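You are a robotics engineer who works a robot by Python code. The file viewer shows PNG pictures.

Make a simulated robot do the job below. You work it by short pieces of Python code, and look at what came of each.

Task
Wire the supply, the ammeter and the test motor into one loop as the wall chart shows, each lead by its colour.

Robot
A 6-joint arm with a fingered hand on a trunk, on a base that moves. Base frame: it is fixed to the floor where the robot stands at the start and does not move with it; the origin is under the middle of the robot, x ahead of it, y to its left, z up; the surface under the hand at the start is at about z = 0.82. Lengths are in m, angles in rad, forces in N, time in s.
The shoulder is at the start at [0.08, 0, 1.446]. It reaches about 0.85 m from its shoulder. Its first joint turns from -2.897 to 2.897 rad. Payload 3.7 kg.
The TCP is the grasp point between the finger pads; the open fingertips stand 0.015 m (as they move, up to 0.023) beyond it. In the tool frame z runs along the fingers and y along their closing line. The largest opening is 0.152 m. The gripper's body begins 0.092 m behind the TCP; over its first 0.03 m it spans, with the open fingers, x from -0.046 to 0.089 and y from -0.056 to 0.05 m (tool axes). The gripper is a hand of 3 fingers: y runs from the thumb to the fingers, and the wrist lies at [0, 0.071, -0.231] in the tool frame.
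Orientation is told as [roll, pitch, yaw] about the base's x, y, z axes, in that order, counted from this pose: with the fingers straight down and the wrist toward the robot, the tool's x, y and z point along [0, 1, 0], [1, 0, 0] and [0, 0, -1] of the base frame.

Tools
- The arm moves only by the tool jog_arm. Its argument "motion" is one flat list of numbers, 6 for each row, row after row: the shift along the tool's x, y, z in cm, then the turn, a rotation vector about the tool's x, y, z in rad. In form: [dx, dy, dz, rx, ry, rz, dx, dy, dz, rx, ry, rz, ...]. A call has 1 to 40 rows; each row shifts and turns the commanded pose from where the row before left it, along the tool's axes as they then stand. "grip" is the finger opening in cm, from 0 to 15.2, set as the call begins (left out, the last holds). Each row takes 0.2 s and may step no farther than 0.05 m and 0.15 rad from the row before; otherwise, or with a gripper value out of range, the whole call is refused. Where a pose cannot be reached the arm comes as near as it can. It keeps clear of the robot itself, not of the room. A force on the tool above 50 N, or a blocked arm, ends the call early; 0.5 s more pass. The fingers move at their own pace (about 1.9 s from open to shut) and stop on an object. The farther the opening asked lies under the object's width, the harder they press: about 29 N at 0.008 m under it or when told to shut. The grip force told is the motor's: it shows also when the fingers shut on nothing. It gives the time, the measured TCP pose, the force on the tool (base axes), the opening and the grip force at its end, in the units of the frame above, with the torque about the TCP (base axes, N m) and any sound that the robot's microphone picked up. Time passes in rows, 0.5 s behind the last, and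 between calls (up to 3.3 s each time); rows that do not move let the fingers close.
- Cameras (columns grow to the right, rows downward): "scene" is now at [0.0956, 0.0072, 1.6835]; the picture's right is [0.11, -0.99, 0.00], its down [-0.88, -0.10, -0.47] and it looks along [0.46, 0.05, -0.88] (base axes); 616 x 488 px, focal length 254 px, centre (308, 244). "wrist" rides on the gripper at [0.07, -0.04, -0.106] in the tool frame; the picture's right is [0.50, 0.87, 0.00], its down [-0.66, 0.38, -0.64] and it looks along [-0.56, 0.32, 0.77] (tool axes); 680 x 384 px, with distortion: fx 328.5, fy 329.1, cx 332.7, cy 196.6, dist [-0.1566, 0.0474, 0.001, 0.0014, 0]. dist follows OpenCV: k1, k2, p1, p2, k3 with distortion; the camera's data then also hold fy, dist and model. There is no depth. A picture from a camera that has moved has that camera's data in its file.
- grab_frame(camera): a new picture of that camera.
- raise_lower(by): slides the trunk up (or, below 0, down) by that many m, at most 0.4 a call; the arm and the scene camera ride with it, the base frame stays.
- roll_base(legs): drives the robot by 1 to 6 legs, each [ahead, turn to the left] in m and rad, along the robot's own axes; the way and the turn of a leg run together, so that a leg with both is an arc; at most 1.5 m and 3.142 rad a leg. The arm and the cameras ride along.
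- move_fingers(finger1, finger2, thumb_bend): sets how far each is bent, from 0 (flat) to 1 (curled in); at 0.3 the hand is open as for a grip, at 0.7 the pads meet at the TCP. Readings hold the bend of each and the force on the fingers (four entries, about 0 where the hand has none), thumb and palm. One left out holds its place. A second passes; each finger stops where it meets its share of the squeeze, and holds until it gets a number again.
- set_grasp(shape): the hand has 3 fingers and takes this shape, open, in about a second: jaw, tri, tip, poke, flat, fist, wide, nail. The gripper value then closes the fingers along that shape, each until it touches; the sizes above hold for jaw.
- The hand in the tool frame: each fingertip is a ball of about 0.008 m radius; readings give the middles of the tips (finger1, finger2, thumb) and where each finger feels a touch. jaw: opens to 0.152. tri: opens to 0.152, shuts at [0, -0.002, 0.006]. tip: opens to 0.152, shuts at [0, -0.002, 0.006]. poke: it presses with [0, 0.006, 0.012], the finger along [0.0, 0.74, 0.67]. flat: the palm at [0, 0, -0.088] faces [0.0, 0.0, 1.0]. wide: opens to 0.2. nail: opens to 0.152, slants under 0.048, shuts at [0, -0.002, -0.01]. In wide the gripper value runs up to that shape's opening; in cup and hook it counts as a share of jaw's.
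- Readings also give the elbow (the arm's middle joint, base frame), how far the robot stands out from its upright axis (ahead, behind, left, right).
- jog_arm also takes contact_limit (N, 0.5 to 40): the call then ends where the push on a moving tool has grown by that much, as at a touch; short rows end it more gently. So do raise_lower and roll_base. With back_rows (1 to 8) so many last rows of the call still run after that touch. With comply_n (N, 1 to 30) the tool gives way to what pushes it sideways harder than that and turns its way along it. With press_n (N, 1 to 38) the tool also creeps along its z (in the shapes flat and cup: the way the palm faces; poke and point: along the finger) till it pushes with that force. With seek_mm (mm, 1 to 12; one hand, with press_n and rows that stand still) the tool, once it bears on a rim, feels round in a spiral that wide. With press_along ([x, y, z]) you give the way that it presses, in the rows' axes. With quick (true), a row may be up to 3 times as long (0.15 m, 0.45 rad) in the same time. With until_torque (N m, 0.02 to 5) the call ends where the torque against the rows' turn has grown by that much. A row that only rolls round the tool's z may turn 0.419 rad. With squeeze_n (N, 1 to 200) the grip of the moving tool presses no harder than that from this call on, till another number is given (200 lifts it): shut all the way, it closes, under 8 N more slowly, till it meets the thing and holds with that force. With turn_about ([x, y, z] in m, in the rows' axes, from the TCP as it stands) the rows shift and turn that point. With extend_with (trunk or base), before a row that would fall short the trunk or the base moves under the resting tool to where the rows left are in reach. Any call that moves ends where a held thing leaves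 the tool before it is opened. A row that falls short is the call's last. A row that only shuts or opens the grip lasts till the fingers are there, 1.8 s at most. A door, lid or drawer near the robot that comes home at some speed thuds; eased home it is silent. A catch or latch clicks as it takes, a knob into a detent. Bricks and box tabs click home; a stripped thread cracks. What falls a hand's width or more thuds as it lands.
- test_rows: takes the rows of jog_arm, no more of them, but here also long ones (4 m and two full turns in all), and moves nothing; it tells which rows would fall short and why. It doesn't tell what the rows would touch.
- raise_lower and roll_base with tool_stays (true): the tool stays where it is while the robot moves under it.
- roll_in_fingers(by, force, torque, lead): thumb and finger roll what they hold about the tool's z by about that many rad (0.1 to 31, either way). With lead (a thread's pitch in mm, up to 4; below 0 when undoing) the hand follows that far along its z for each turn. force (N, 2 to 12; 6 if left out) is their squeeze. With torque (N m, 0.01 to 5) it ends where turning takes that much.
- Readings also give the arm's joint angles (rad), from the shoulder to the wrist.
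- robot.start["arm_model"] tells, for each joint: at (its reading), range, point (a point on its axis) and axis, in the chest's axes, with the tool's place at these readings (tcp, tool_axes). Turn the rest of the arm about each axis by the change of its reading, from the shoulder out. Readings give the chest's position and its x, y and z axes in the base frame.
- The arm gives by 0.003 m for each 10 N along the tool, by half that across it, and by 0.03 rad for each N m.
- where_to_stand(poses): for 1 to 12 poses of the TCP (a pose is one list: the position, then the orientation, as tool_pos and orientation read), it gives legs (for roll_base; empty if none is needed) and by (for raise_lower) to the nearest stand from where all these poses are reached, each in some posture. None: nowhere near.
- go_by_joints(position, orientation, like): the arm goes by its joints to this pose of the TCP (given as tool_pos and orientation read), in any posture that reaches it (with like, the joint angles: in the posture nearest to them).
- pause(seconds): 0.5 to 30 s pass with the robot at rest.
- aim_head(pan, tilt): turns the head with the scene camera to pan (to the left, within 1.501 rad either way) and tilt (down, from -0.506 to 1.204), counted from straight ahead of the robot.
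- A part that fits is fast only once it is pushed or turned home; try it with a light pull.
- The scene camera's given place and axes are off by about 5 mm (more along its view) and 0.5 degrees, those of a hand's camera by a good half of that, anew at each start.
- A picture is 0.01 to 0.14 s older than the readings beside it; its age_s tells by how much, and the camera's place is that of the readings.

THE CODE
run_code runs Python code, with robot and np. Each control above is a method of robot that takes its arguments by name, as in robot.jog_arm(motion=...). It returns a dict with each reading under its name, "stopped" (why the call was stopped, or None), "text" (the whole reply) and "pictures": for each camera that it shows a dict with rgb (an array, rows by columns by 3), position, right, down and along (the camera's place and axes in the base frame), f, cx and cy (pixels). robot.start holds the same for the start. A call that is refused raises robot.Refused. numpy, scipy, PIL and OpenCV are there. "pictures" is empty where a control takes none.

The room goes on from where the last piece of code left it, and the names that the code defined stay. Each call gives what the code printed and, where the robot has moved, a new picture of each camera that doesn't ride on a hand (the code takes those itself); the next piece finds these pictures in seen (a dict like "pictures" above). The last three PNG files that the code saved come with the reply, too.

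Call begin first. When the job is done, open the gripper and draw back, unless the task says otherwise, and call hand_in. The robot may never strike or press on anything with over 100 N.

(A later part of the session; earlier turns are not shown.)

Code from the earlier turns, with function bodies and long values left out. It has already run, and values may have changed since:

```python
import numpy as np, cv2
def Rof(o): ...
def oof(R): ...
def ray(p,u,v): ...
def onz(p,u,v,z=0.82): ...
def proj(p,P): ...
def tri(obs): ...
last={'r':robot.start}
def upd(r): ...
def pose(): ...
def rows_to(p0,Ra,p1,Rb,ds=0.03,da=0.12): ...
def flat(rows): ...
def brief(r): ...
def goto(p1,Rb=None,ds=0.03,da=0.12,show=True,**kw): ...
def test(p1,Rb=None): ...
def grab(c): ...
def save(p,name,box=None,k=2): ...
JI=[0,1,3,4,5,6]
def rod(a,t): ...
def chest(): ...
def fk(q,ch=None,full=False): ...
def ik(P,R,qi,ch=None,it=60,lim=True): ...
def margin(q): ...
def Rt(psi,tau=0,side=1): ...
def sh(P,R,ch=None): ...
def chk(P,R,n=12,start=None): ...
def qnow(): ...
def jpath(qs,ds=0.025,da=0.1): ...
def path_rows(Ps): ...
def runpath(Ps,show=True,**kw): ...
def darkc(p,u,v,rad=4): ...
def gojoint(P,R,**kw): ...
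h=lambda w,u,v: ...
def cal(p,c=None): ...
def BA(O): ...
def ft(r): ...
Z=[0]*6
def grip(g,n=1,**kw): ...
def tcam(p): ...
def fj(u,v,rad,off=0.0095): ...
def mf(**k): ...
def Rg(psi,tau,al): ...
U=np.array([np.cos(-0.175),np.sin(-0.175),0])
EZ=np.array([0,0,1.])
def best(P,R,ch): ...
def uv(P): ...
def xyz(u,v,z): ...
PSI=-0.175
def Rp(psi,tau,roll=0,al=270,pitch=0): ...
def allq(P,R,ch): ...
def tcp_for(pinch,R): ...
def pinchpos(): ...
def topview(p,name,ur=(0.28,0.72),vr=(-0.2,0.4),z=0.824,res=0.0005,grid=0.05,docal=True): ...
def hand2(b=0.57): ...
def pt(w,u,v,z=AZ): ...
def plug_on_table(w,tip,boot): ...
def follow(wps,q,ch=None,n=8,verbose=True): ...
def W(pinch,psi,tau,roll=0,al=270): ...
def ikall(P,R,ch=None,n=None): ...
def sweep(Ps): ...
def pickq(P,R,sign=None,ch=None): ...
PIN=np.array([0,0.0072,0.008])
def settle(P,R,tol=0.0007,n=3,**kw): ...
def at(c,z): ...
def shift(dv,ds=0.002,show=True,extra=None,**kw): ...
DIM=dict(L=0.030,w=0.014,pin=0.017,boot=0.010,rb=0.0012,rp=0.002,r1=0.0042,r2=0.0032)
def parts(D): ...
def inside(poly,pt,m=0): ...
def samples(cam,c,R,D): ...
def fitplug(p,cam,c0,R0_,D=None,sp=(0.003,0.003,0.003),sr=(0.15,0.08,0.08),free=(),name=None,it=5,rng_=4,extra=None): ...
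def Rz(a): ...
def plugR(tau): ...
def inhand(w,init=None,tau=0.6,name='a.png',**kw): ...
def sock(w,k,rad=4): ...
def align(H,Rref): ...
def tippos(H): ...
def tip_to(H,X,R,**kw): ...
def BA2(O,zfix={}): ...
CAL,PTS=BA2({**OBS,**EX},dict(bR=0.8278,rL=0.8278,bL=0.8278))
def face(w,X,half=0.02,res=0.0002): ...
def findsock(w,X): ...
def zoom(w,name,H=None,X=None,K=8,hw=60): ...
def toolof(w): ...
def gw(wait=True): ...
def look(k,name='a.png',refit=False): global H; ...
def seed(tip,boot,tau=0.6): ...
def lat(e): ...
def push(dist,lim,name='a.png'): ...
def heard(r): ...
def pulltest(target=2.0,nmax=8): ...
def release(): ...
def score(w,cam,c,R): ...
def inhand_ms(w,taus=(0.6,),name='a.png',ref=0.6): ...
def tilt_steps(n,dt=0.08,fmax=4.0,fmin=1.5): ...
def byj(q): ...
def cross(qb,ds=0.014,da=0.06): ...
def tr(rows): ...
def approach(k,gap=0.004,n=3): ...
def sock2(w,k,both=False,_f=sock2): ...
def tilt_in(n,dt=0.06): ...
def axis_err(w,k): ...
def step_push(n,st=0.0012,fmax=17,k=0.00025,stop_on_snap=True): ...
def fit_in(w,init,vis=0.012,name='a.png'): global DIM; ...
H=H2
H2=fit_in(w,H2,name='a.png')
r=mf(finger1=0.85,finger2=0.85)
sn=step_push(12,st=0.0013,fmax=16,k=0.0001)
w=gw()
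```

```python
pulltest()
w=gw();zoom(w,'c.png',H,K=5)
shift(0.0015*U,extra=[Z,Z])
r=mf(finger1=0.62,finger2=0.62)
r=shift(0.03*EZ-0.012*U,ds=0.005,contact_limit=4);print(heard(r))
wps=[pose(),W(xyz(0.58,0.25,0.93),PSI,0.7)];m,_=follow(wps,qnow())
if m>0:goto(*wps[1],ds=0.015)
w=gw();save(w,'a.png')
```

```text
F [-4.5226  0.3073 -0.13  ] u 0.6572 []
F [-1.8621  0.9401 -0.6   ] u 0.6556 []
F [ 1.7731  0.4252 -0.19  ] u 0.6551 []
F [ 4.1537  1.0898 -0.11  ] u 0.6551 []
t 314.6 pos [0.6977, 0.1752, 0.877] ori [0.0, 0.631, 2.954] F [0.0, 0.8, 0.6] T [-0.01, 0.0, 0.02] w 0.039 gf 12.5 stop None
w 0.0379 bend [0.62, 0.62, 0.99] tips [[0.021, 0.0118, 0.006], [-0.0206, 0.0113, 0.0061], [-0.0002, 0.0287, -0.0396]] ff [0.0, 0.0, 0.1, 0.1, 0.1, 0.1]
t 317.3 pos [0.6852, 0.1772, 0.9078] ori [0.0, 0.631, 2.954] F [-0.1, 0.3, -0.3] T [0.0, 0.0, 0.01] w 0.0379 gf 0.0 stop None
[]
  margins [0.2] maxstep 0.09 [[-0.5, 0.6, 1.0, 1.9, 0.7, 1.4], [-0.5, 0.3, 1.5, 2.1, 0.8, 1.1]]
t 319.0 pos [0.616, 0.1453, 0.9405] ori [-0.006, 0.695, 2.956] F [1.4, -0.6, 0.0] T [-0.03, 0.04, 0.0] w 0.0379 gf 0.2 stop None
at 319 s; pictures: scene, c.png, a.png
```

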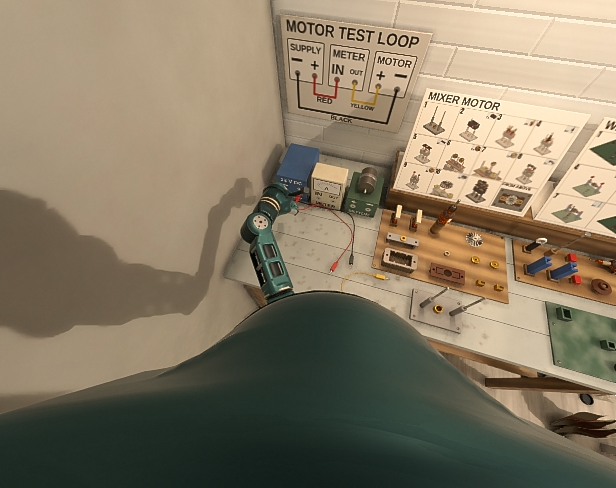

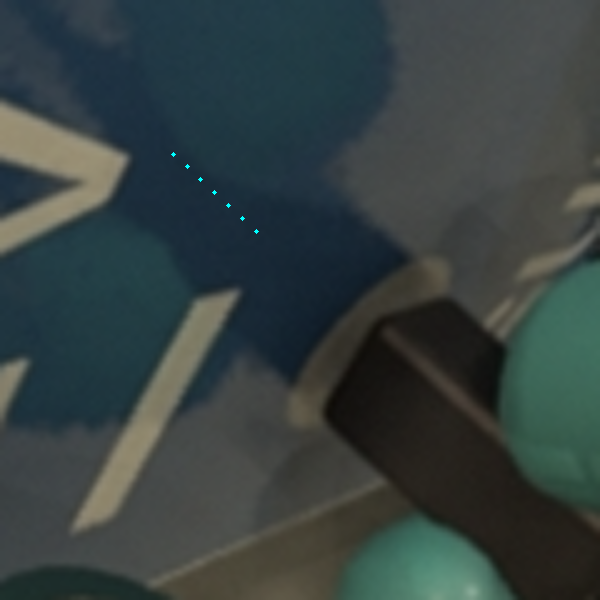

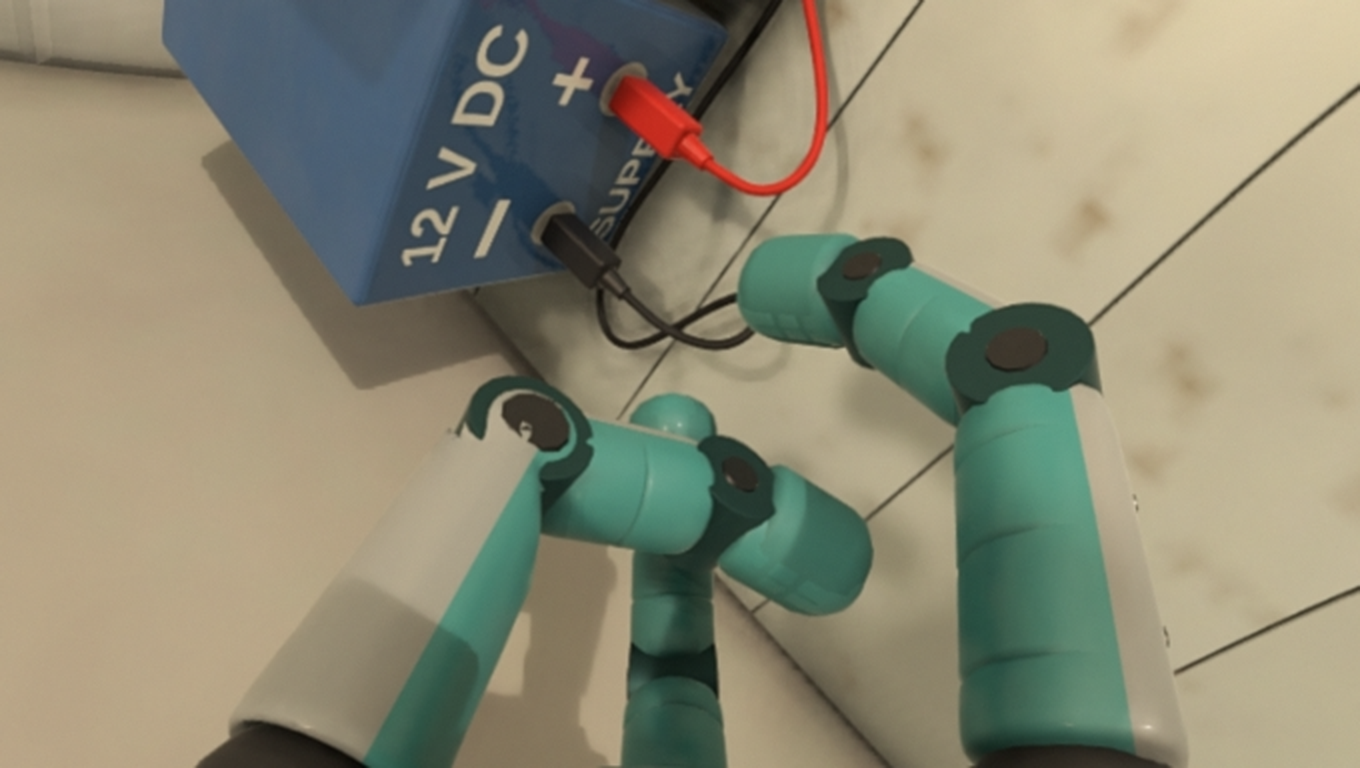

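```python
def chof(x,y,h_,dz): return (np.array([x,y,1.4456+dz]),Rz(h_))
def scan(k,base,branch):
    out=[]
    for dz in (0.0,-0.04,-0.08,-0.12,-0.16):
        for roll in (-0.35,-0.2,0,0.2,0.35):
            ch=chof(*base,dz);sc=9
            q=np.array([0,0.4,0,1.1,0.9*branch,-0.5,2.2*branch])
            for du in (-0.02,-0.08):
                q,e=ik(*W(PTS[k]+du*U,PSI,0.62,roll),q,ch,40)
                sc=min(sc,min(margin(q),abs(q[5])) if e==0 else -1)
            out.append((round(float(sc),2),dz,roll,np.round(q[JI],1).tolist()))
    out.sort(reverse=True);return out[:2]+[o for o in out if o[2]==0][:1]
for base in [(0,0,0),(-0.02,-0.2,0)]:
    print(base)
    for k in ['IN','OUT','M+','M-']:
        for br in (-1,1):
            if base[1]<0 and br==1:continue
            print(' ',k,br,scan(k,base,br))
```

```text
(0, 0, 0)
  IN -1 [(0.58, -0.08, -0.35, [-0.4, 0.3, 1.3, -1.2, -0.7, -2.3]), (0.56, -0.12, -0.2, [-0.3, 0.2, 1.5, -0.9, -0.7, -2.4]), (0.54, -0.12, 0, [-0.2, 0.2, 1.6, -0.7, -0.6, -2.4])]
  IN 1 [(0.42, 0.0, -0.2, [-0.3, 0.3, 1.0, 1.6, 0.5, 1.5]), (0.38, 0.0, 0, [-0.2, 0.2, 1.1, 1.6, 0.4, 1.6]), (0.38, 0.0, 0, [-0.2, 0.2, 1.1, 1.6, 0.4, 1.6])]
  OUT -1 [(0.48, 0.0, -0.35, [-0.2, 0.2, 1.0, -1.6, -0.5, -1.7]), (0.48, -0.08, -0.35, [-0.2, 0.2, 1.4, -1.0, -0.6, -2.4]), (0.36, -0.08, 0, [-0.1, 0.1, 1.6, -0.6, -0.4, -2.5])]
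  OUT 1 [(0.37, 0.0, -0.2, [-0.2, 0.2, 1.1, 1.6, 0.4, 1.4]), (0.24, 0.0, 0, [-0.1, 0.2, 1.2, 1.7, 0.3, 1.5]), (0.24, 0.0, 0, [-0.1, 0.2, 1.2, 1.7, 0.3, 1.5])]
  M+ -1 [(0.29, 0.0, -0.35, [-0.0, 0.2, 1.1, -1.6, -0.3, -1.8]), (0.29, -0.08, -0.35, [-0.0, 0.1, 1.5, -0.8, -0.4, -2.7]), (0.1, -0.04, 0, [0.1, 0.1, 1.4, -0.2, -0.2, -2.9])]
  M+ 1 [(0.2, 0.0, 0.35, [0.3, 0.1, 1.2, 1.6, -0.2, 1.8]), (0.19, 0.0, -0.2, [0.0, 0.1, 1.2, 1.7, 0.2, 1.3]), (0.06, 0.0, 0, [0.1, 0.1, 1.2, 2.3, 0.1, 0.9])]
  M- -1 [(0.35, 0.0, 0.35, [0.5, 0.2, 1.1, -1.5, 0.4, -1.3]), (0.24, 0.0, 0.2, [0.4, 0.2, 1.2, -1.7, 0.3, -1.3]), (0.12, 0.0, 0, [0.3, 0.1, 1.2, -1.9, 0.1, -1.3])]
  M- 1 [(0.4, -0.08, 0.35, [0.5, 0.1, 1.5, 0.9, -0.5, 2.6]), (0.35, 0.0, 0.35, [0.5, 0.2, 1.1, 1.6, -0.4, 1.8]), (0.19, -0.08, 0, [0.3, 0.1, 1.6, 0.3, -0.4, 2.8])]
(-0.02, -0.2, 0)
  IN -1 [(0.8, -0.16, 0, [-0.7, 0.5, 1.2, -1.1, -0.9, -2.0]), (0.74, -0.16, 0.2, [-0.6, 0.5, 1.3, -1.0, -0.9, -1.9]), (0.8, -0.16, 0, [-0.7, 0.5, 1.2, -1.1, -0.9, -2.0])]
  OUT -1 [(0.78, -0.16, 0, [-0.6, 0.4, 1.4, -1.0, -0.9, -2.2]), (0.77, -0.12, -0.2, [-0.6, 0.5, 1.2, -1.2, -0.9, -2.1]), (0.78, -0.16, 0, [-0.6, 0.4, 1.4, -1.0, -0.9, -2.2])]
  M+ -1 [(0.71, -0.08, -0.35, [-0.5, 0.4, 1.2, -1.3, -0.8, -2.1]), (0.71, -0.12, -0.2, [-0.5, 0.3, 1.4, -1.1, -0.8, -2.3]), (0.65, -0.12, 0, [-0.4, 0.2, 1.5, -0.9, -0.8, -2.2])]
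  M- -1 [(0.63, -0.08, -0.35, [-0.4, 0.2, 1.4, -1.2, -0.7, -2.2]), (0.6, -0.12, -0.2, [-0.4, 0.2, 1.6, -0.9, -0.8, -2.4]), (0.59, -0.12, 0, [-0.3, 0.2, 1.7, -0.8, -0.7, -2.4])]
at 319 s; pictures: none, as the robot has not moved
```

```python
r=upd(robot.raise_lower(by=0.07));brief(r)
qn=qnow()
q1=qn.copy();q1[0]=-0.08;q1[1]=-0.05;q1[3]=1.95
q2=q1.copy();q2[5]=-0.35
q3=np.array([-0.05,-0.15,0,2.1,-0.6,-0.5,-1.3])
Ps=jpath([qn,q1,q2,q3],0.03,0.12);sweep(Ps);print(len(Ps),fk(q3)[0])
for a,b in [(qn,q1),(q1,q2),(q2,q3)]:
    rows=path_rows(jpath([qnow(),b],0.03,0.12))
    if not tr(rows):break
    r=upd(robot.jog_arm(motion=flat(rows)));brief(r);print(qnow())
r=upd(robot.aim_head(pan=-1.3,tilt=1.1));print(r['stands out'])
```

```text
t 320.9 pos [0.615, 0.1444, 1.0093] ori [-0.004, 0.695, 2.956] F [0.3, -0.6, 0.7] T [-0.02, 0.02, -0.01] w 0.0379 gf 0.1 stop None
tips [ 0.4802 -0.0109  0.9964] [0.5869 0.2706 1.2685] | body [ 0.4121 -0.0707  1.0199] [0.5656 0.3053 1.2926] | wrist [0.312  0.0677 1.1403] [0.38   0.2514 1.1677]
62 [0.5549 0.0512 1.132 ]
9 every row is in reach
t 323.3 pos [0.5392, -0.0895, 1.0492] ori [-0.125, 0.802, 2.464] F [-0.6, -0.4, 0.0] T [-0.01, -0.03, 0.0] w 0.0379 gf 0.0 stop None
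[-0.077 -0.051  0.     1.957  2.058  0.763  1.077]
10 every row is in reach
t 325.3 pos [0.5959, 0.0399, 1.1396] ori [0.015, 1.199, -3.059] F [-0.1, -0.2, -0.6] T [-0.02, 0.0, -0.01] w 0.0379 gf 0.0 stop None
[-0.084 -0.049  0.     1.951  1.936  0.012  1.197]
43 every row is in reach
Traceback (most recent call last):
  File "code83", line 11, in <module>
    r=upd(robot.jog_arm(motion=flat(rows)));brief(r);print(qnow())
          ~~~~~~~~~~~~~^^^^^^^^^^^^^^^^^^^
Refused: motion must be a list of 6 to 240 entries
at 325 s; pictures: scene
```

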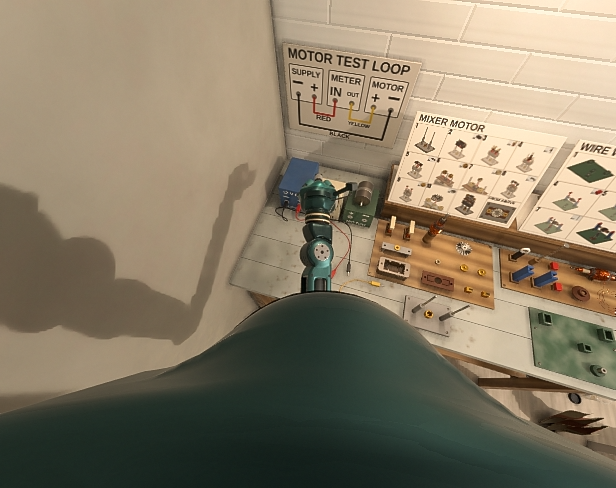

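```python
print(last['r']['text'][-500:])
def jgo(q,ds=0.03,da=0.12,check=True):
    Ps=jpath([qnow(),q],ds,da)
    if check:sweep(Ps)
    rows=path_rows(Ps)
    while rows:
        r=upd(robot.jog_arm(motion=flat(rows[:40])));rows=rows[40:]
        bad=[l for l in r['text'].split('\n') if 'out of reach' in l]
        if bad or r['stopped']:print(bad,r['stopped']);break
    print('q',qnow(),'err',round(float(np.abs(qnow()-q).max()),3));return np.abs(qnow()-q).max()<0.15
q2=qnow();q2[5]=-0.4
if jgo(q2): jgo(q3)
```

```text
ow: [0.0989, 0.0021, 1.1033]
out of reach, approached as far as the arm can: row 7 (row 7: the arm can't take that pose from this posture; short by 0.005 m and 0.017 rad)
joints allow a turn about the tool's z of: [1.047, -6.283]
trunk travel left (down, up): [-0.807, 0.033]
robot x, y, heading: [0.0001, 0.001, 0.0]
stands out: [0.613, 0.268, 0.304, 0.304]
chest position: [0.0002, 0.0002, 1.4459]
chest axes: [[1.0, 0.0, 0.0], [0.0, 1.0, 0.0001], [0.0, -0.0001, 1.0]]
head pan, tilt: [0.11, 1.084]
tips [0.5083 0.1234 1.1246] [0.5863 0.2398 1.1579] | body [0.4306 0.0398 1.124 ] [0.5476 0.2391 1.2588] | wrist [0.3461 0.0848 1.1552] [0.3463 0.085  1.1553]
q [-0.082 -0.052  0.     1.955  1.936 -0.401  1.199] err 0.004
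tips [0.4815 0.1064 1.1083] [0.5757 0.2391 1.2617] | body [0.4134 0.0216 1.06  ] [0.5409 0.2384 1.2871] | wrist [0.3119 0.0677 1.1554] [0.3453 0.0841 1.1676]
q [-0.047 -0.148  0.     2.1   -0.592 -0.504 -1.309] err 0.009
at 336 s; pictures: scene
```

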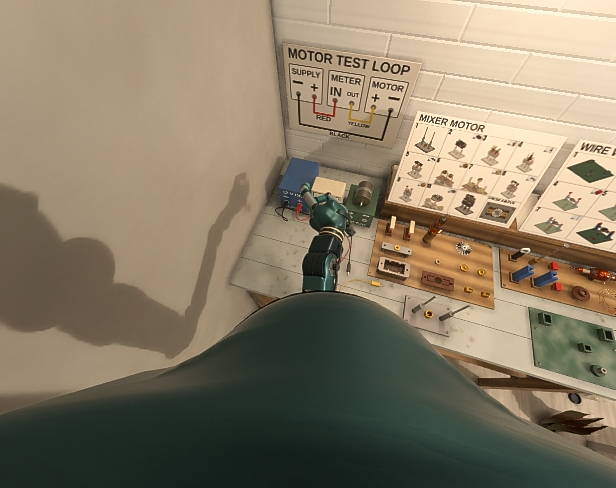

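```python
r=upd(robot.aim_head(pan=-1.35,tilt=1.15));print(r['stands out'])
save(grab('scene'),'a.png')
```

```text
[0.571, 0.268, 0.304, 0.304]
at 338 s; pictures: scene, a.png
```

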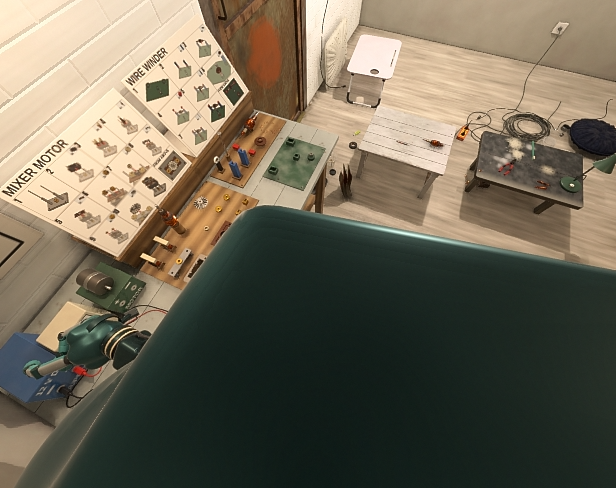

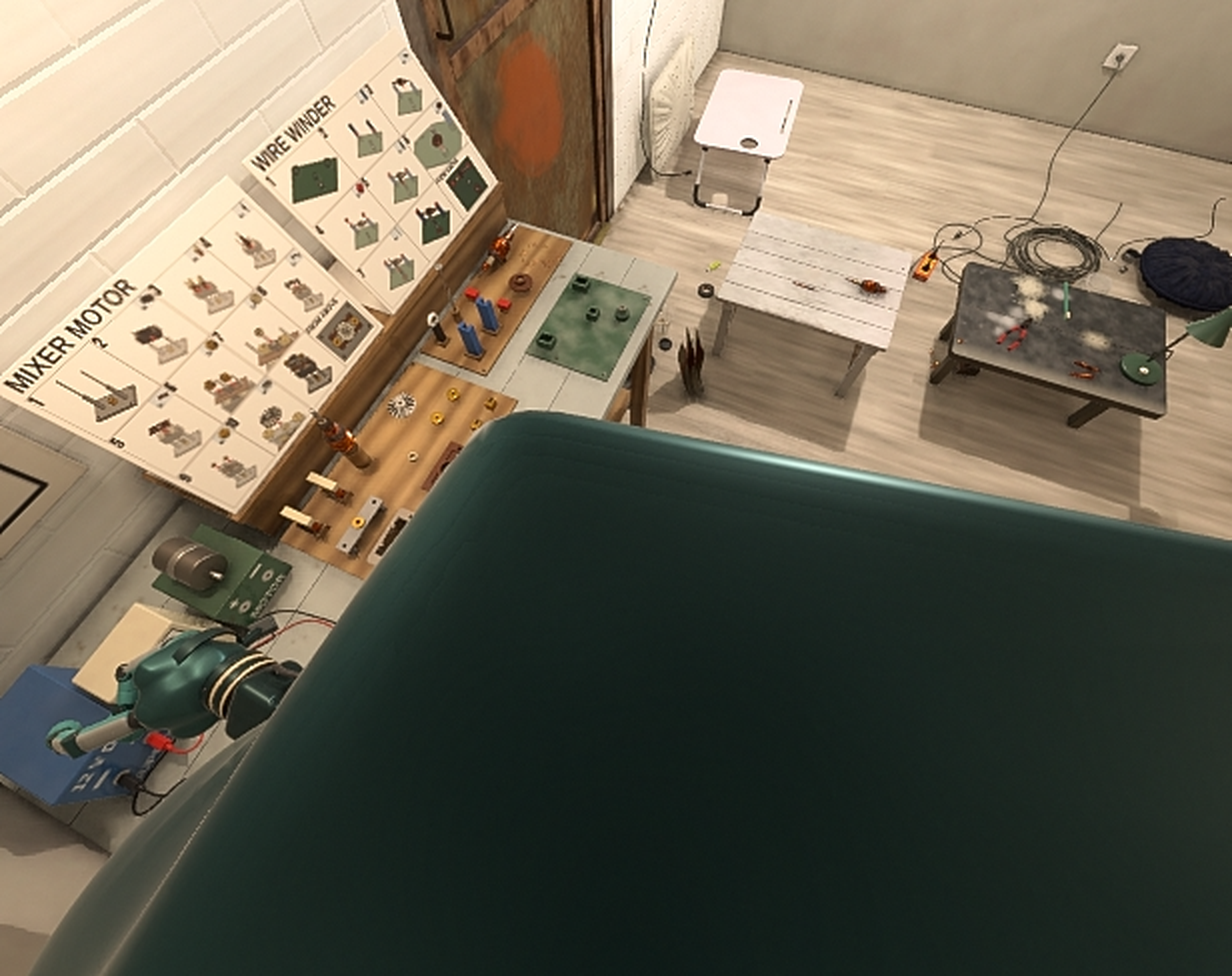

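```python
upd(robot.aim_head(pan=0.0,tilt=1.2))
r=upd(robot.roll_base(legs=[[0,-1.80]]));brief(r);print(r['robot x, y, heading'],heard(r))
save(gw(False),'a.png',k=1.5)
```

```text
t 344.3 pos [-0.0872, -0.5514, 1.1325] ori [-1.354, 0.183, 0.253] F [-0.2, -0.6, -0.2] T [0.01, -0.02, 0.01] w 0.0375 gf 0.1 stop None
[-0.0012, 0.001, -1.812] []
at 344 s; pictures: scene, a.png
```

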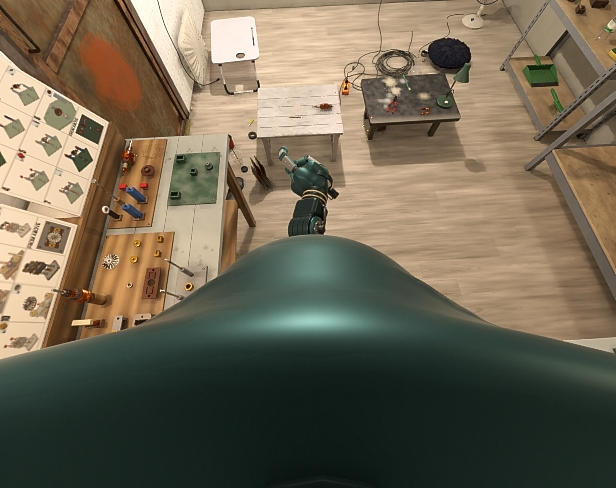

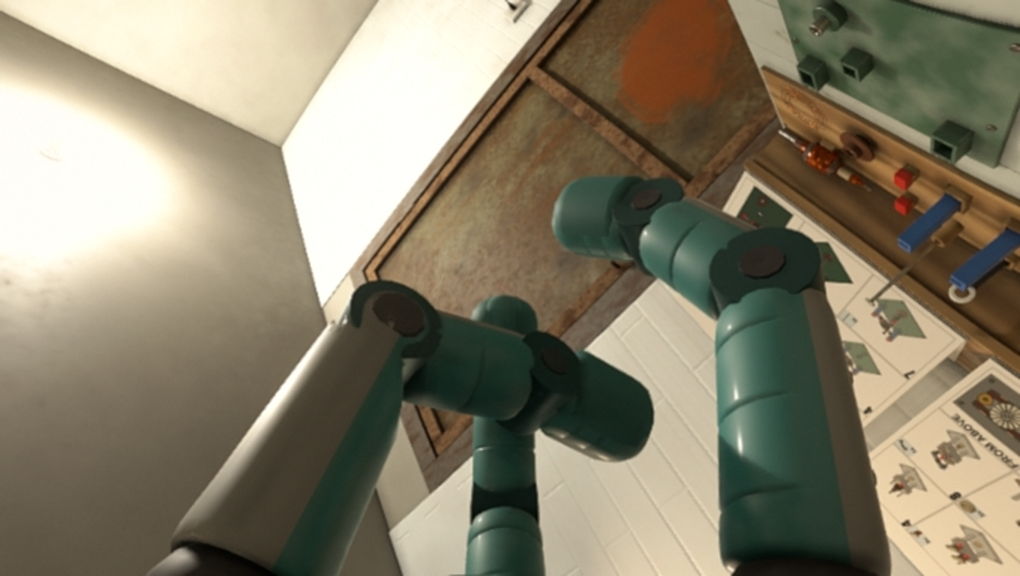

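```python
r=upd(robot.roll_base(legs=[[0.2,0]]));brief(r);print(r['robot x, y, heading'],heard(r))
if not r['stopped']:
    r=upd(robot.roll_base(legs=[[0,1.85]]));brief(r);print(r['robot x, y, heading'],heard(r))
    r=upd(robot.aim_head(pan=0.15,tilt=1.05));print(r['chest position'],r['chest axes'])
    s=grab('scene');save(s,'a.png',(160,130,440,350),5)
    print(uv(np.array(r['chest position'])),fk(qnow())[0],r['tool_pos'])
```

```text
t 346.5 pos [-0.135, -0.7439, 1.1325] ori [-1.354, 0.183, 0.253] F [0.8, 0.3, 0.3] T [0.01, -0.01, -0.03] w 0.0378 gf 0.1 stop None
[-0.0502, -0.1946, -1.822] []
t 351.2 pos [0.5058, -0.1215, 1.1317] ori [-1.352, 0.183, 2.108] F [-0.2, 0.0, 0.5] T [0.0, 0.0, 0.0] w 0.038 gf 0.0 stop None
[-0.0524, -0.1928, 0.039] []
[-0.0482, -0.1939, 1.4464] [[0.9992, 0.0389, 0.0], [-0.0389, 0.9992, 0.0], [0.0, 0.0, 1.0]]
[-0.0137 -0.1993  1.4464] [ 0.505  -0.1216  1.1313] [0.5057, -0.1216, 1.1316]
at 352 s; pictures: scene, a.png
```

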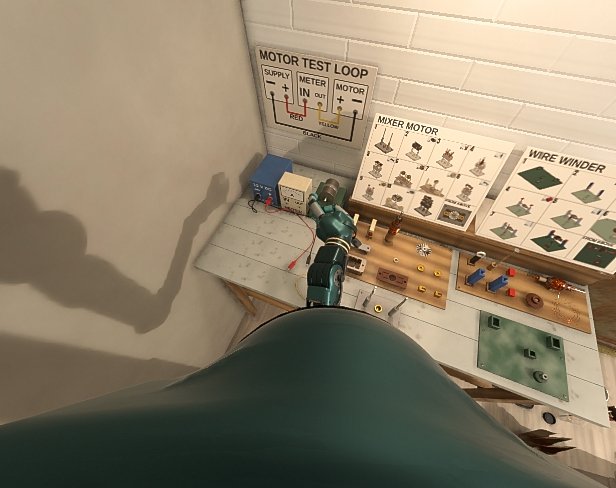

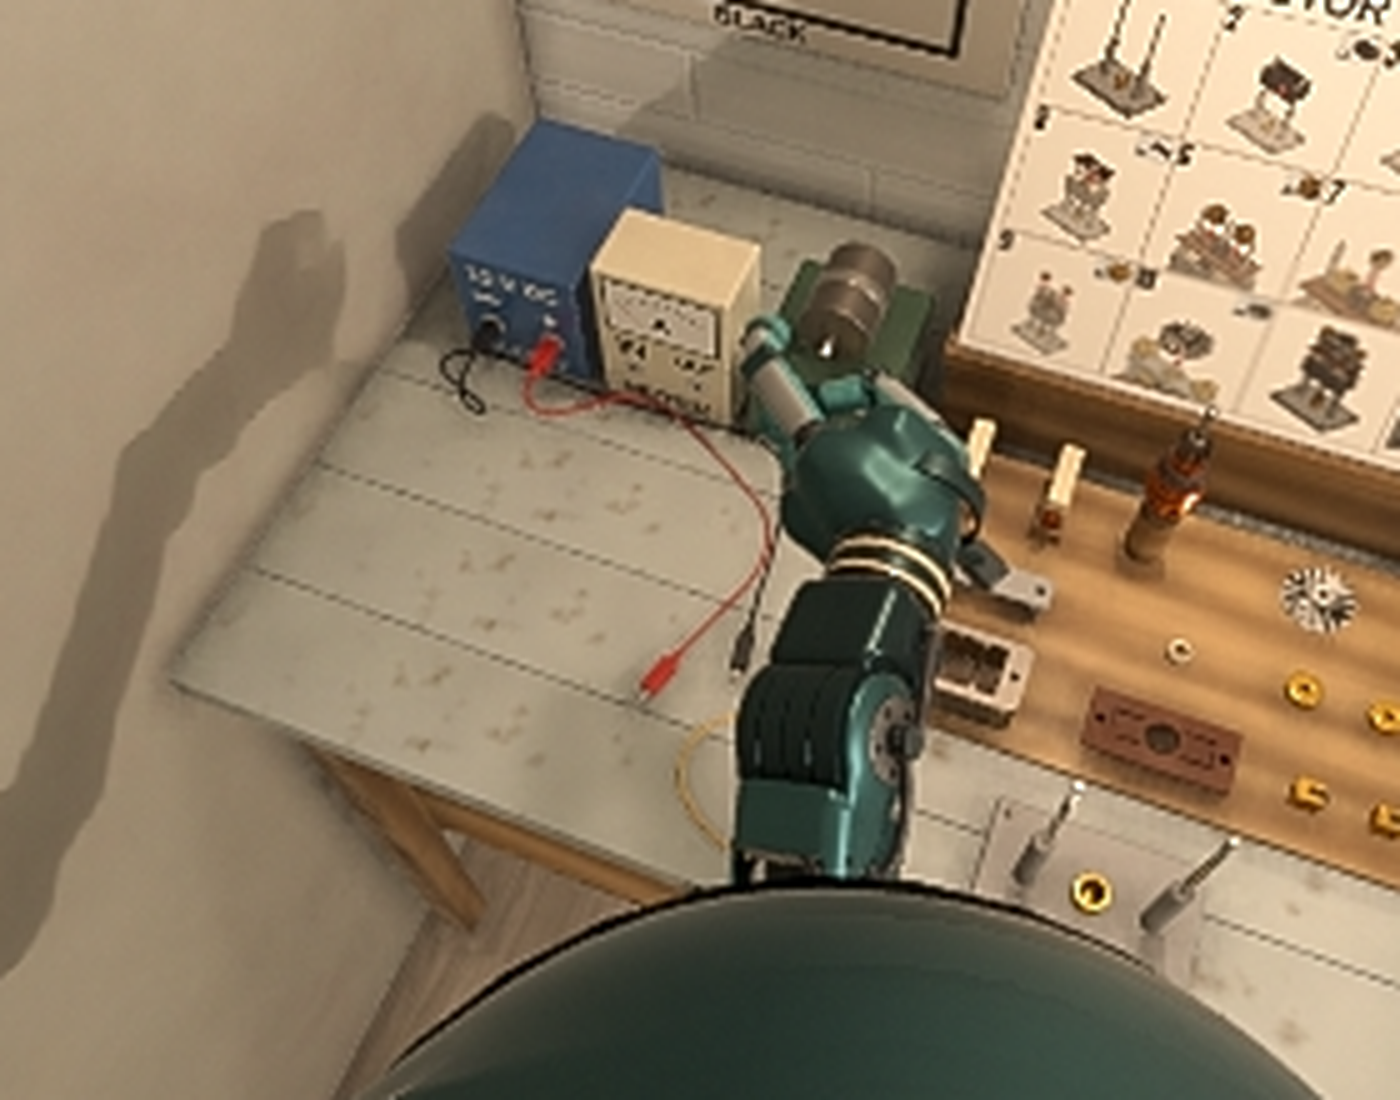

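```python
def goq(P,R,sign=-1,dry=False):
    q=pickq(P,R,sign)
    if dry:sweep(jpath([qnow(),q]));print(q);return q
    ok=jgo(q)
    if ok:goto(P,R,show=False)
    return ok
def showsock(w,ks):
    for k in ks:
        x0=proj(cal(w),PTS[k])[0]
        if not(10<x0[0]<670 and 10<x0[1]<374):print(k,'out');continue
        x,sc=findsock(w,PTS[k]);o,d_=ray(cal(w),*x);X=o+d_*((PTS[k]-o)@d_);print(k,np.round(x-x0,1),round(float(sc),2),'perp diff',uv(X-PTS[k]))
        if sc>0.85:NEW.setdefault(k,[]).append((w,*x))
NEW={}
goq(xyz(0.50,0.06,0.97),Rt(-0.17,0.55),dry=True)
goq(xyz(0.50,0.06,0.97),Rt(-0.17,0.55))
mf(finger1=0.45,finger2=0.45)
w8=gw();save(w8,'a.png');showsock(w8,['IN','OUT','M+','M-'])
```

```text
tips [ 0.4698 -0.0345  0.9511] [0.5624 0.0886 1.1477] | body [ 0.3721 -0.1589  0.9701] [0.5478 0.1099 1.2071] | wrist [ 0.2962 -0.1195  1.1531] [0.3813 0.1304 1.1678]
[-0.568   0.4491  0.      1.3015 -0.8783 -1.8539 -0.8043]
tips [ 0.4698 -0.0345  0.9514] [0.5623 0.0886 1.1477] | body [ 0.3721 -0.1589  0.9701] [0.5478 0.1099 1.2071] | wrist [ 0.2962 -0.1195  1.1531] [0.3813 0.1304 1.1678]
q [-0.567  0.442  0.     1.314 -0.88  -1.855 -0.801] err 0.012
w 0.0514 bend [0.45, 0.45, 0.99] tips [[0.048, 0.0276, 0.006], [-0.0481, 0.028, 0.0067], [0.0005, 0.0293, -0.0395]] ff [0.0, 0.0, 0.1, 0.0, 0.0, 0.0]
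IN [ 0.3 -0. ] 0.97 perp diff [-0.0002  0.0003 -0.0001]
OUT [ 0.4 -0. ] 0.97 perp diff [-0.0002  0.0003 -0.0001]
M+ [0.8 0.2] 0.98 perp diff [-0.0001  0.0008 -0.0001]
M- [1. 0.] 0.98 perp diff [-0.0001  0.0008 -0.0004]
at 357 s; pictures: scene, a.png
```

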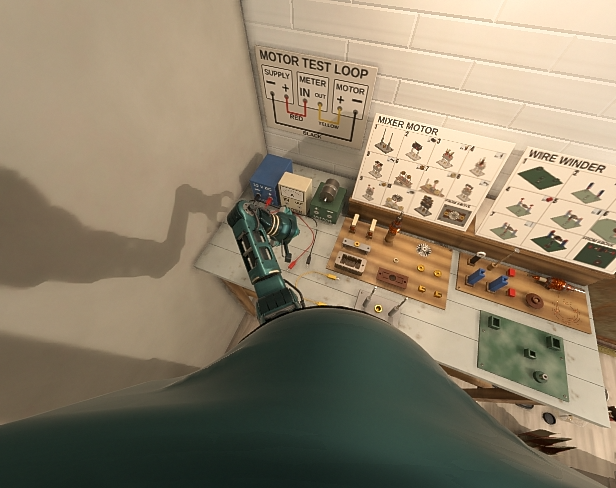

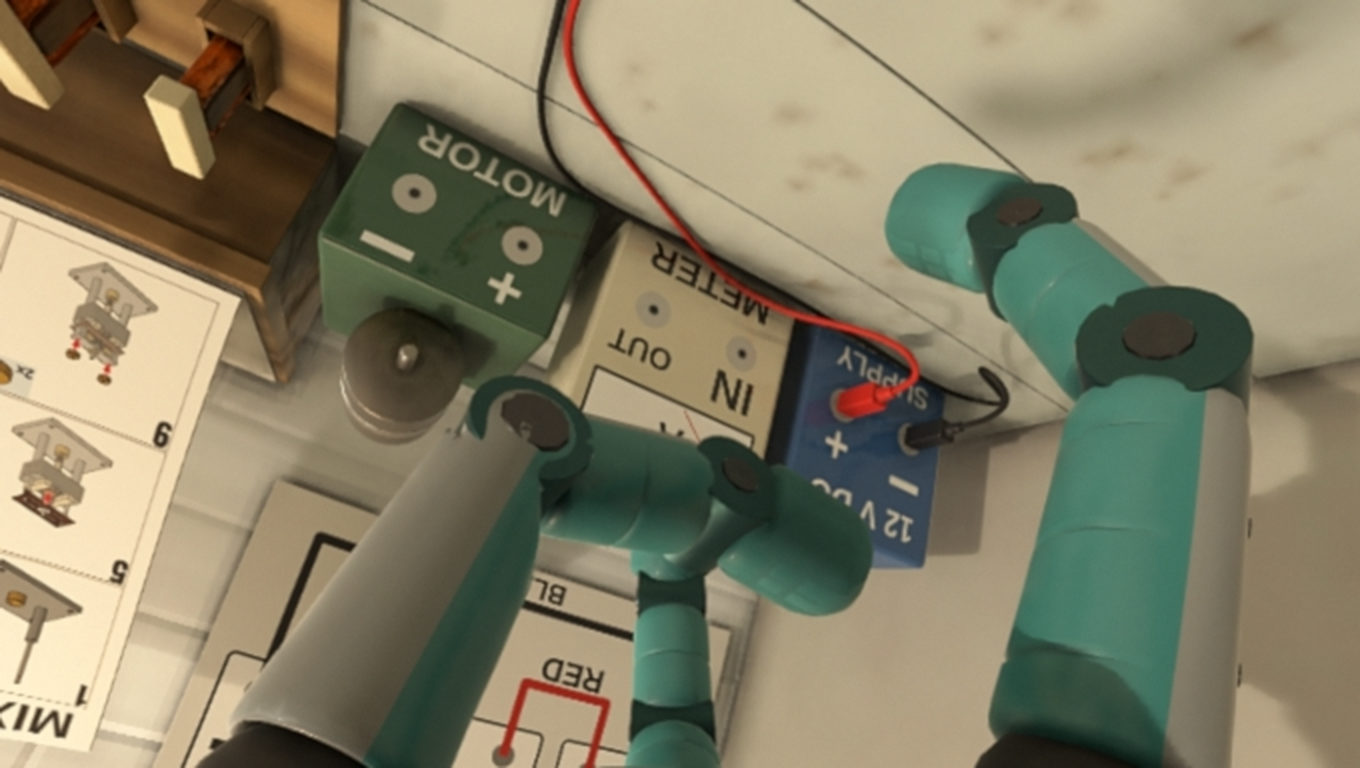

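```python
goq(xyz(0.40,0.05,0.93),Rp(np.radians(80),0,0,90))
w9=gw();save(w9,'a.png');topview(w9,'b.png',(0.30,0.70),(-0.2,0.3));
```

```text
Traceback (most recent call last):
  File "code89", line 2, in <module>
    goq(xyz(0.40,0.05,0.93),Rp(np.radians(80),0,0,90))
    ~~~^^^^^^^^^^^^^^^^^^^^^^^^^^^^^^^^^^^^^^^^^^^^^^^
  File "code88", line 3, in goq
    q=pickq(P,R,sign)
  File "code34", line 10, in pickq
    return min(cs,key=lambda x:np.abs(x-qnow()).sum())
ValueError: min() iterable argument is empty
at 357 s; pictures: none, as the robot has not moved
```

```python
goq(xyz(0.42,0.07,0.93),Rp(np.radians(135),0,0,90))
w9=gw();save(w9,'a.png');topview(w9,'b.png',(0.30,0.70),(-0.2,0.3));
cr=xyz(0.44,0.04,0.829)
for dz in (0.03,0,-0.03,-0.06,-0.09):
    ch=(chest()[0]+[0,0,dz],chest()[1])
    print(dz,[(tau,(best(*W(cr,np.radians(150),tau),ch) or [None])[0]) for tau in (0,0.2,0.35,0.5)],[(tau,(best(*W(xyz(0.483,-0.01,0.829),np.radians(186),tau),ch) or [None])[0]) for tau in (-0.2,0,0.2)])
```

```text
tips [0.3699 0.0465 0.9228] [0.5419 0.1274 1.0041] | body [ 0.3527 -0.035   0.9671] [0.5246 0.1373 1.08  ] | wrist [0.3618 0.1107 1.161 ] [0.3778 0.1291 1.1678]
q [-0.559  0.372  0.     1.407 -0.684 -1.614 -1.847] err 0.005
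0.03 [(0, None), (0.2, None), (0.35, None), (0.5, None)] [(-0.2, None), (0, None), (0.2, None)]
0 [(0, None), (0.2, None), (0.35, None), (0.5, None)] [(-0.2, 0.28), (0, None), (0.2, None)]
-0.03 [(0, 0.19), (0.2, None), (0.35, None), (0.5, None)] [(-0.2, 0.09), (0, None), (0.2, None)]
-0.06 [(0, 0.04), (0.2, None), (0.35, None), (0.5, None)] [(-0.2, None), (0, None), (0.2, None)]
-0.09 [(0, None), (0.2, None), (0.35, None), (0.5, None)] [(-0.2, None), (0, None), (0.2, None)]
at 361 s; pictures: scene, a.png, b.png
```

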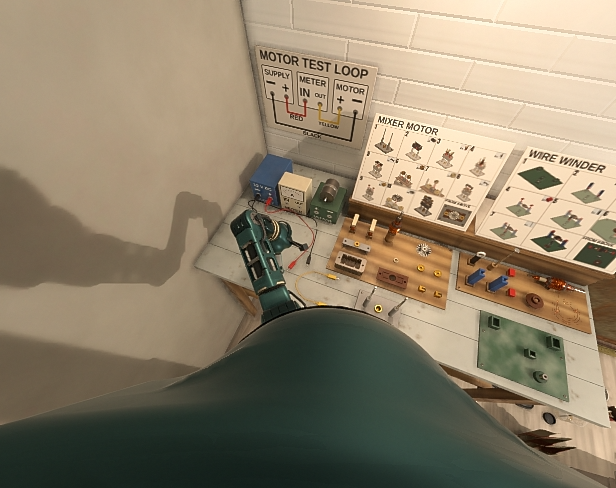

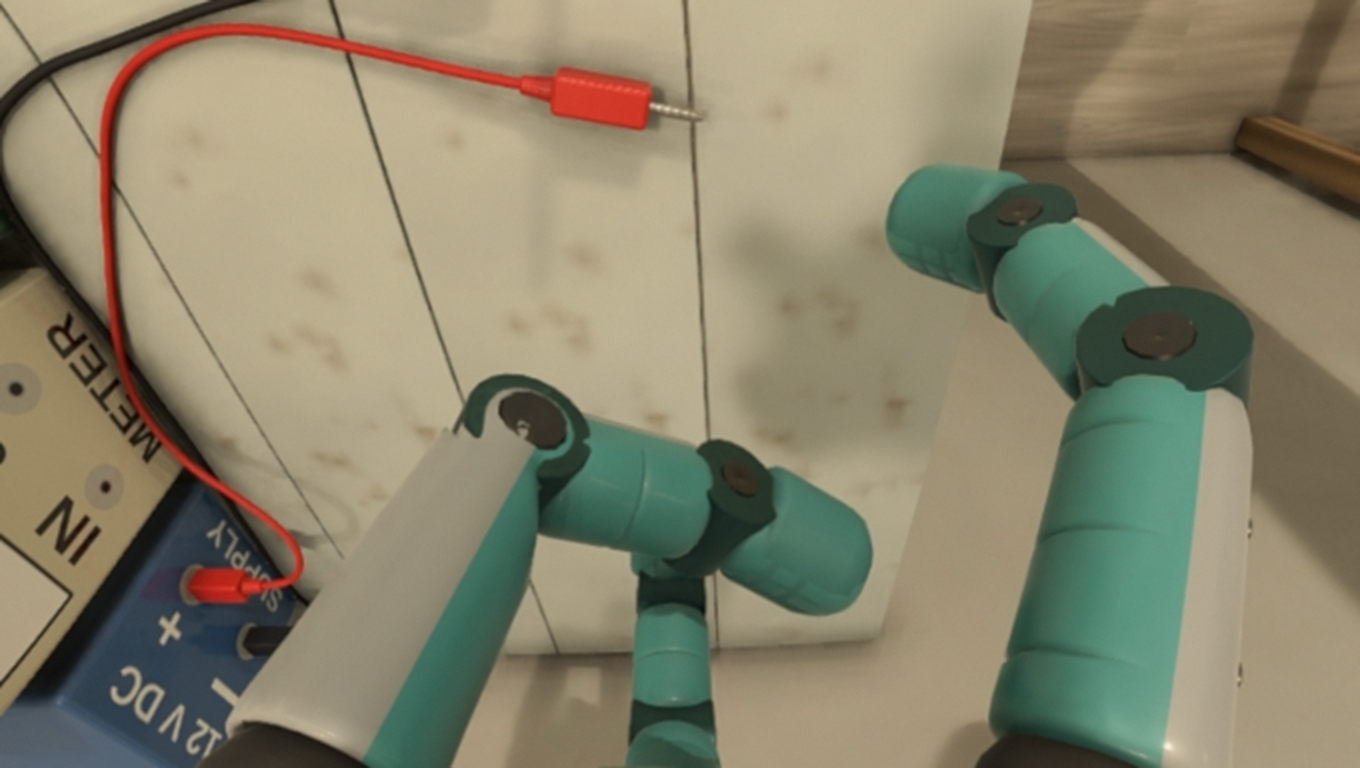

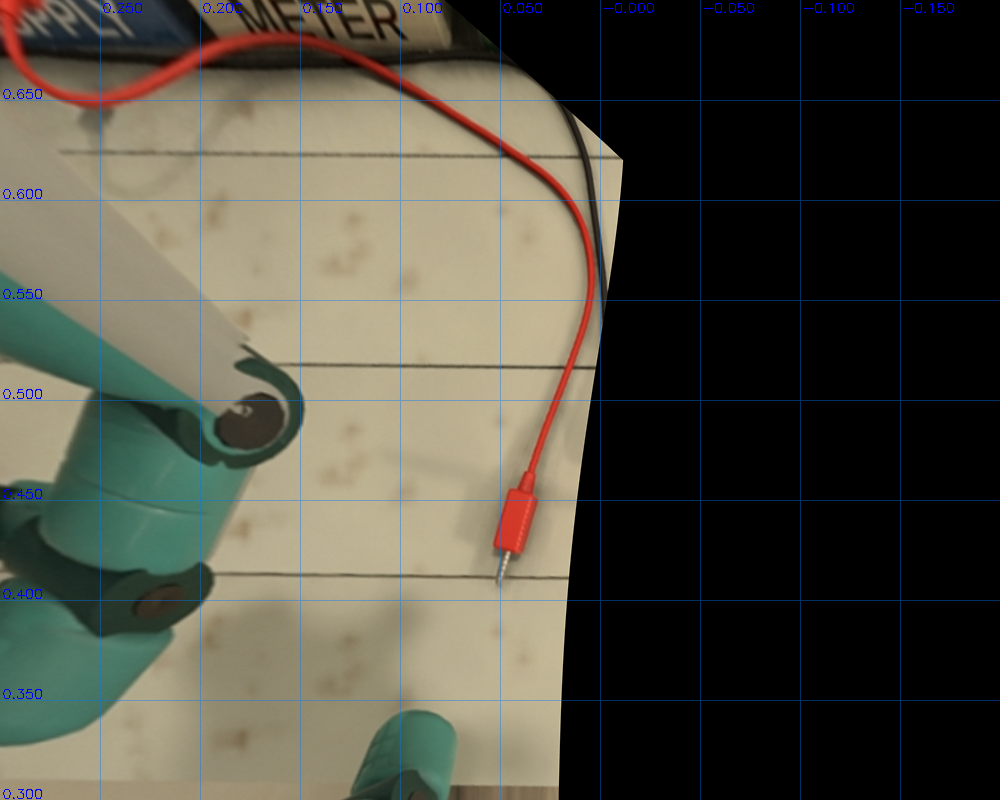

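```python
c,d,psi=plug_on_table(w9,(703,117),(521,84));print(np.degrees(psi))
D=np.radians
for dz in (-0.005,-0.015,-0.025):
    ch=(chest()[0]+[0,0,dz],chest()[1])
    wps=[W(at(c,0.829),psi,-0.03),W(at(c,0.842),psi,-0.03),W(xyz(0.37,0.13,0.843),D(135),-0.1),W(xyz(0.35,0.13,0.843),D(190),-0.2),W(xyz(0.36,0.12,0.843),D(250),-0.15),W(xyz(0.40,0.10,0.843),D(290),0),W(xyz(0.40,0.10,0.83),D(290),0),W(xyz(0.40,0.10,0.83),D(290),0.85)]
    cs=ikall(*wps[0],ch);print(dz,len(cs))
    for q in cs:follow(wps,q,ch)
```

```text
len 0.05715825366143448 centre [0.4392 0.0411 0.8275] psi 2.6849178376907012
153.83446043906818
-0.005 1
  margins [0.24, 0.24, 0.09, 0.04, 0.13, 0.4, -0.11] maxstep 0.45 [[-0.2, 0.8, 0.4, 0.4, -1.6, 0.6], [-0.2, 0.7, 0.6, 0.4, -1.8, 0.7], [-0.5, 0.5, 0.9, 0.6, -1.6, 1.3], [-0.6, 0.5, 1.0, 0.2, -1.9, 0.5], [-0.6, 0.5, 0.9, -0.3, -1.9, -0.6], [-0.6, 0.5, 0.8, -0.7, -1.6, -1.2], [-0.6, 0.6, 0.7, -0.7, -1.6, -1.2], [-0.9, 0.8, 0.1, -1.0, -1.9, -0.7]]
-0.015 1
  margins [0.18, 0.18, 0.05, -0.0, 0.09, 0.36, -0.1] maxstep 0.42 [[-0.2, 0.7, 0.5, 0.4, -1.7, 0.7], [-0.2, 0.6, 0.7, 0.4, -1.8, 0.7], [-0.5, 0.5, 1.0, 0.6, -1.6, 1.3], [-0.6, 0.4, 1.1, 0.2, -2.0, 0.5], [-0.6, 0.5, 1.0, -0.3, -1.9, -0.6], [-0.6, 0.5, 0.9, -0.7, -1.7, -1.2], [-0.6, 0.5, 0.8, -0.7, -1.6, -1.2], [-0.9, 0.6, 0.4, -1.1, -2.0, -0.9]]
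-0.025 1
  margins [0.12, 0.13, 0.01, -0.02, 0.05, 0.32, -0.09] maxstep 0.24 [[-0.2, 0.7, 0.7, 0.4, -1.8, 0.7], [-0.2, 0.6, 0.8, 0.4, -1.9, 0.8], [-0.5, 0.5, 1.1, 0.6, -1.7, 1.3], [-0.6, 0.4, 1.1, 0.2, -2.0, 0.5], [-0.6, 0.5, 1.1, -0.3, -2.0, -0.6], [-0.6, 0.5, 1.0, -0.7, -1.7, -1.3], [-0.6, 0.5, 0.9, -0.7, -1.6, -1.2], [-0.9, 0.6, 0.5, -1.1, -2.0, -0.9]]
at 361 s; pictures: none, as the robot has not moved
```

```python
qh=pickq(*W(at(c,0.865),psi,-0.03),1)
qm=(qnow()+qh)/2;qm[3]+=0.12
Ps=jpath([qnow(),qm,qh]);sweep(Ps);print(qh)
if min(P_[2] for P_,R_ in Ps)>0.862:
    if jgo(qm,check=False):jgo(qh,check=False)
    goto(*W(at(c,0.858),psi,-0.03))
    mf(finger1=0.59,finger2=0.59);mf(finger1=0.59,finger2=0.59)
    def refit(c,psi,name='a.png',rng_=5):
        w=gw();c,Rpl=fitplug(w,cal(w),c,Rz(psi),sp=(.003,.003,.0002),sr=(.01,.01,.08),name=name,it=6,rng_=rng_);d=Rpl[:,0];psi=np.arctan2(d[1],d[0]);print(uv(c),np.degrees(psi))
        off=pose()[0]-w['tp'];print('reading - picture pose',off)
        return c,d,psi
    c,d,psi=refit(c,psi)
```

```text
tips [ 0.3681 -0.0102  0.8676] [0.5392 0.1818 0.9801] | body [ 0.3511 -0.0357  0.9134] [0.5316 0.1646 1.0458] | wrist [0.3604 0.0253 1.1058] [0.4936 0.1101 1.1614]
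[-0.2354  0.6254  0.      0.7492  0.4484 -1.8749  0.7565]
q [-0.398  0.497  0.     1.194 -0.12  -1.744 -0.548] err 0.008
q [-0.237  0.614  0.     0.771  0.454 -1.881  0.759] err 0.022
t 367.9 pos [0.4325, -0.0339, 0.866] ori [-0.002, -0.037, -0.455] F [-0.5, 0.5, 0.7] T [0.01, -0.03, -0.01] w 0.0518 gf 0.1 stop None
w 0.0396 bend [0.59, 0.58, 0.99] tips [[0.0264, 0.0149, 0.0068], [-0.026, 0.0155, 0.0069], [0.0005, 0.0293, -0.0395]] ff [0.0, 0.0, 0.1, 0.0, 0.0, 0.1]
w 0.0394 bend [0.59, 0.59, 1.0] tips [[0.0245, 0.016, 0.0068], [-0.026, 0.0155, 0.0069], [0.0005, 0.0293, -0.0395]] ff [0.0, 0.0, 0.0, 0.0, 0.0, 0.0]
fit n 146 rms 0.27 dx [ 0.0009 -0.0012 -0.0002] dr [ 0.0098 -0.0062 -0.0045] sd [0.0001 0.0001 0.0002 0.0086 0.0094 0.0051] {}
[0.4387 0.0424 0.8273] 153.5776100309108
reading - picture pose [-0.0003  0.0022 -0.0009]
at 370 s; pictures: scene, a.png
```

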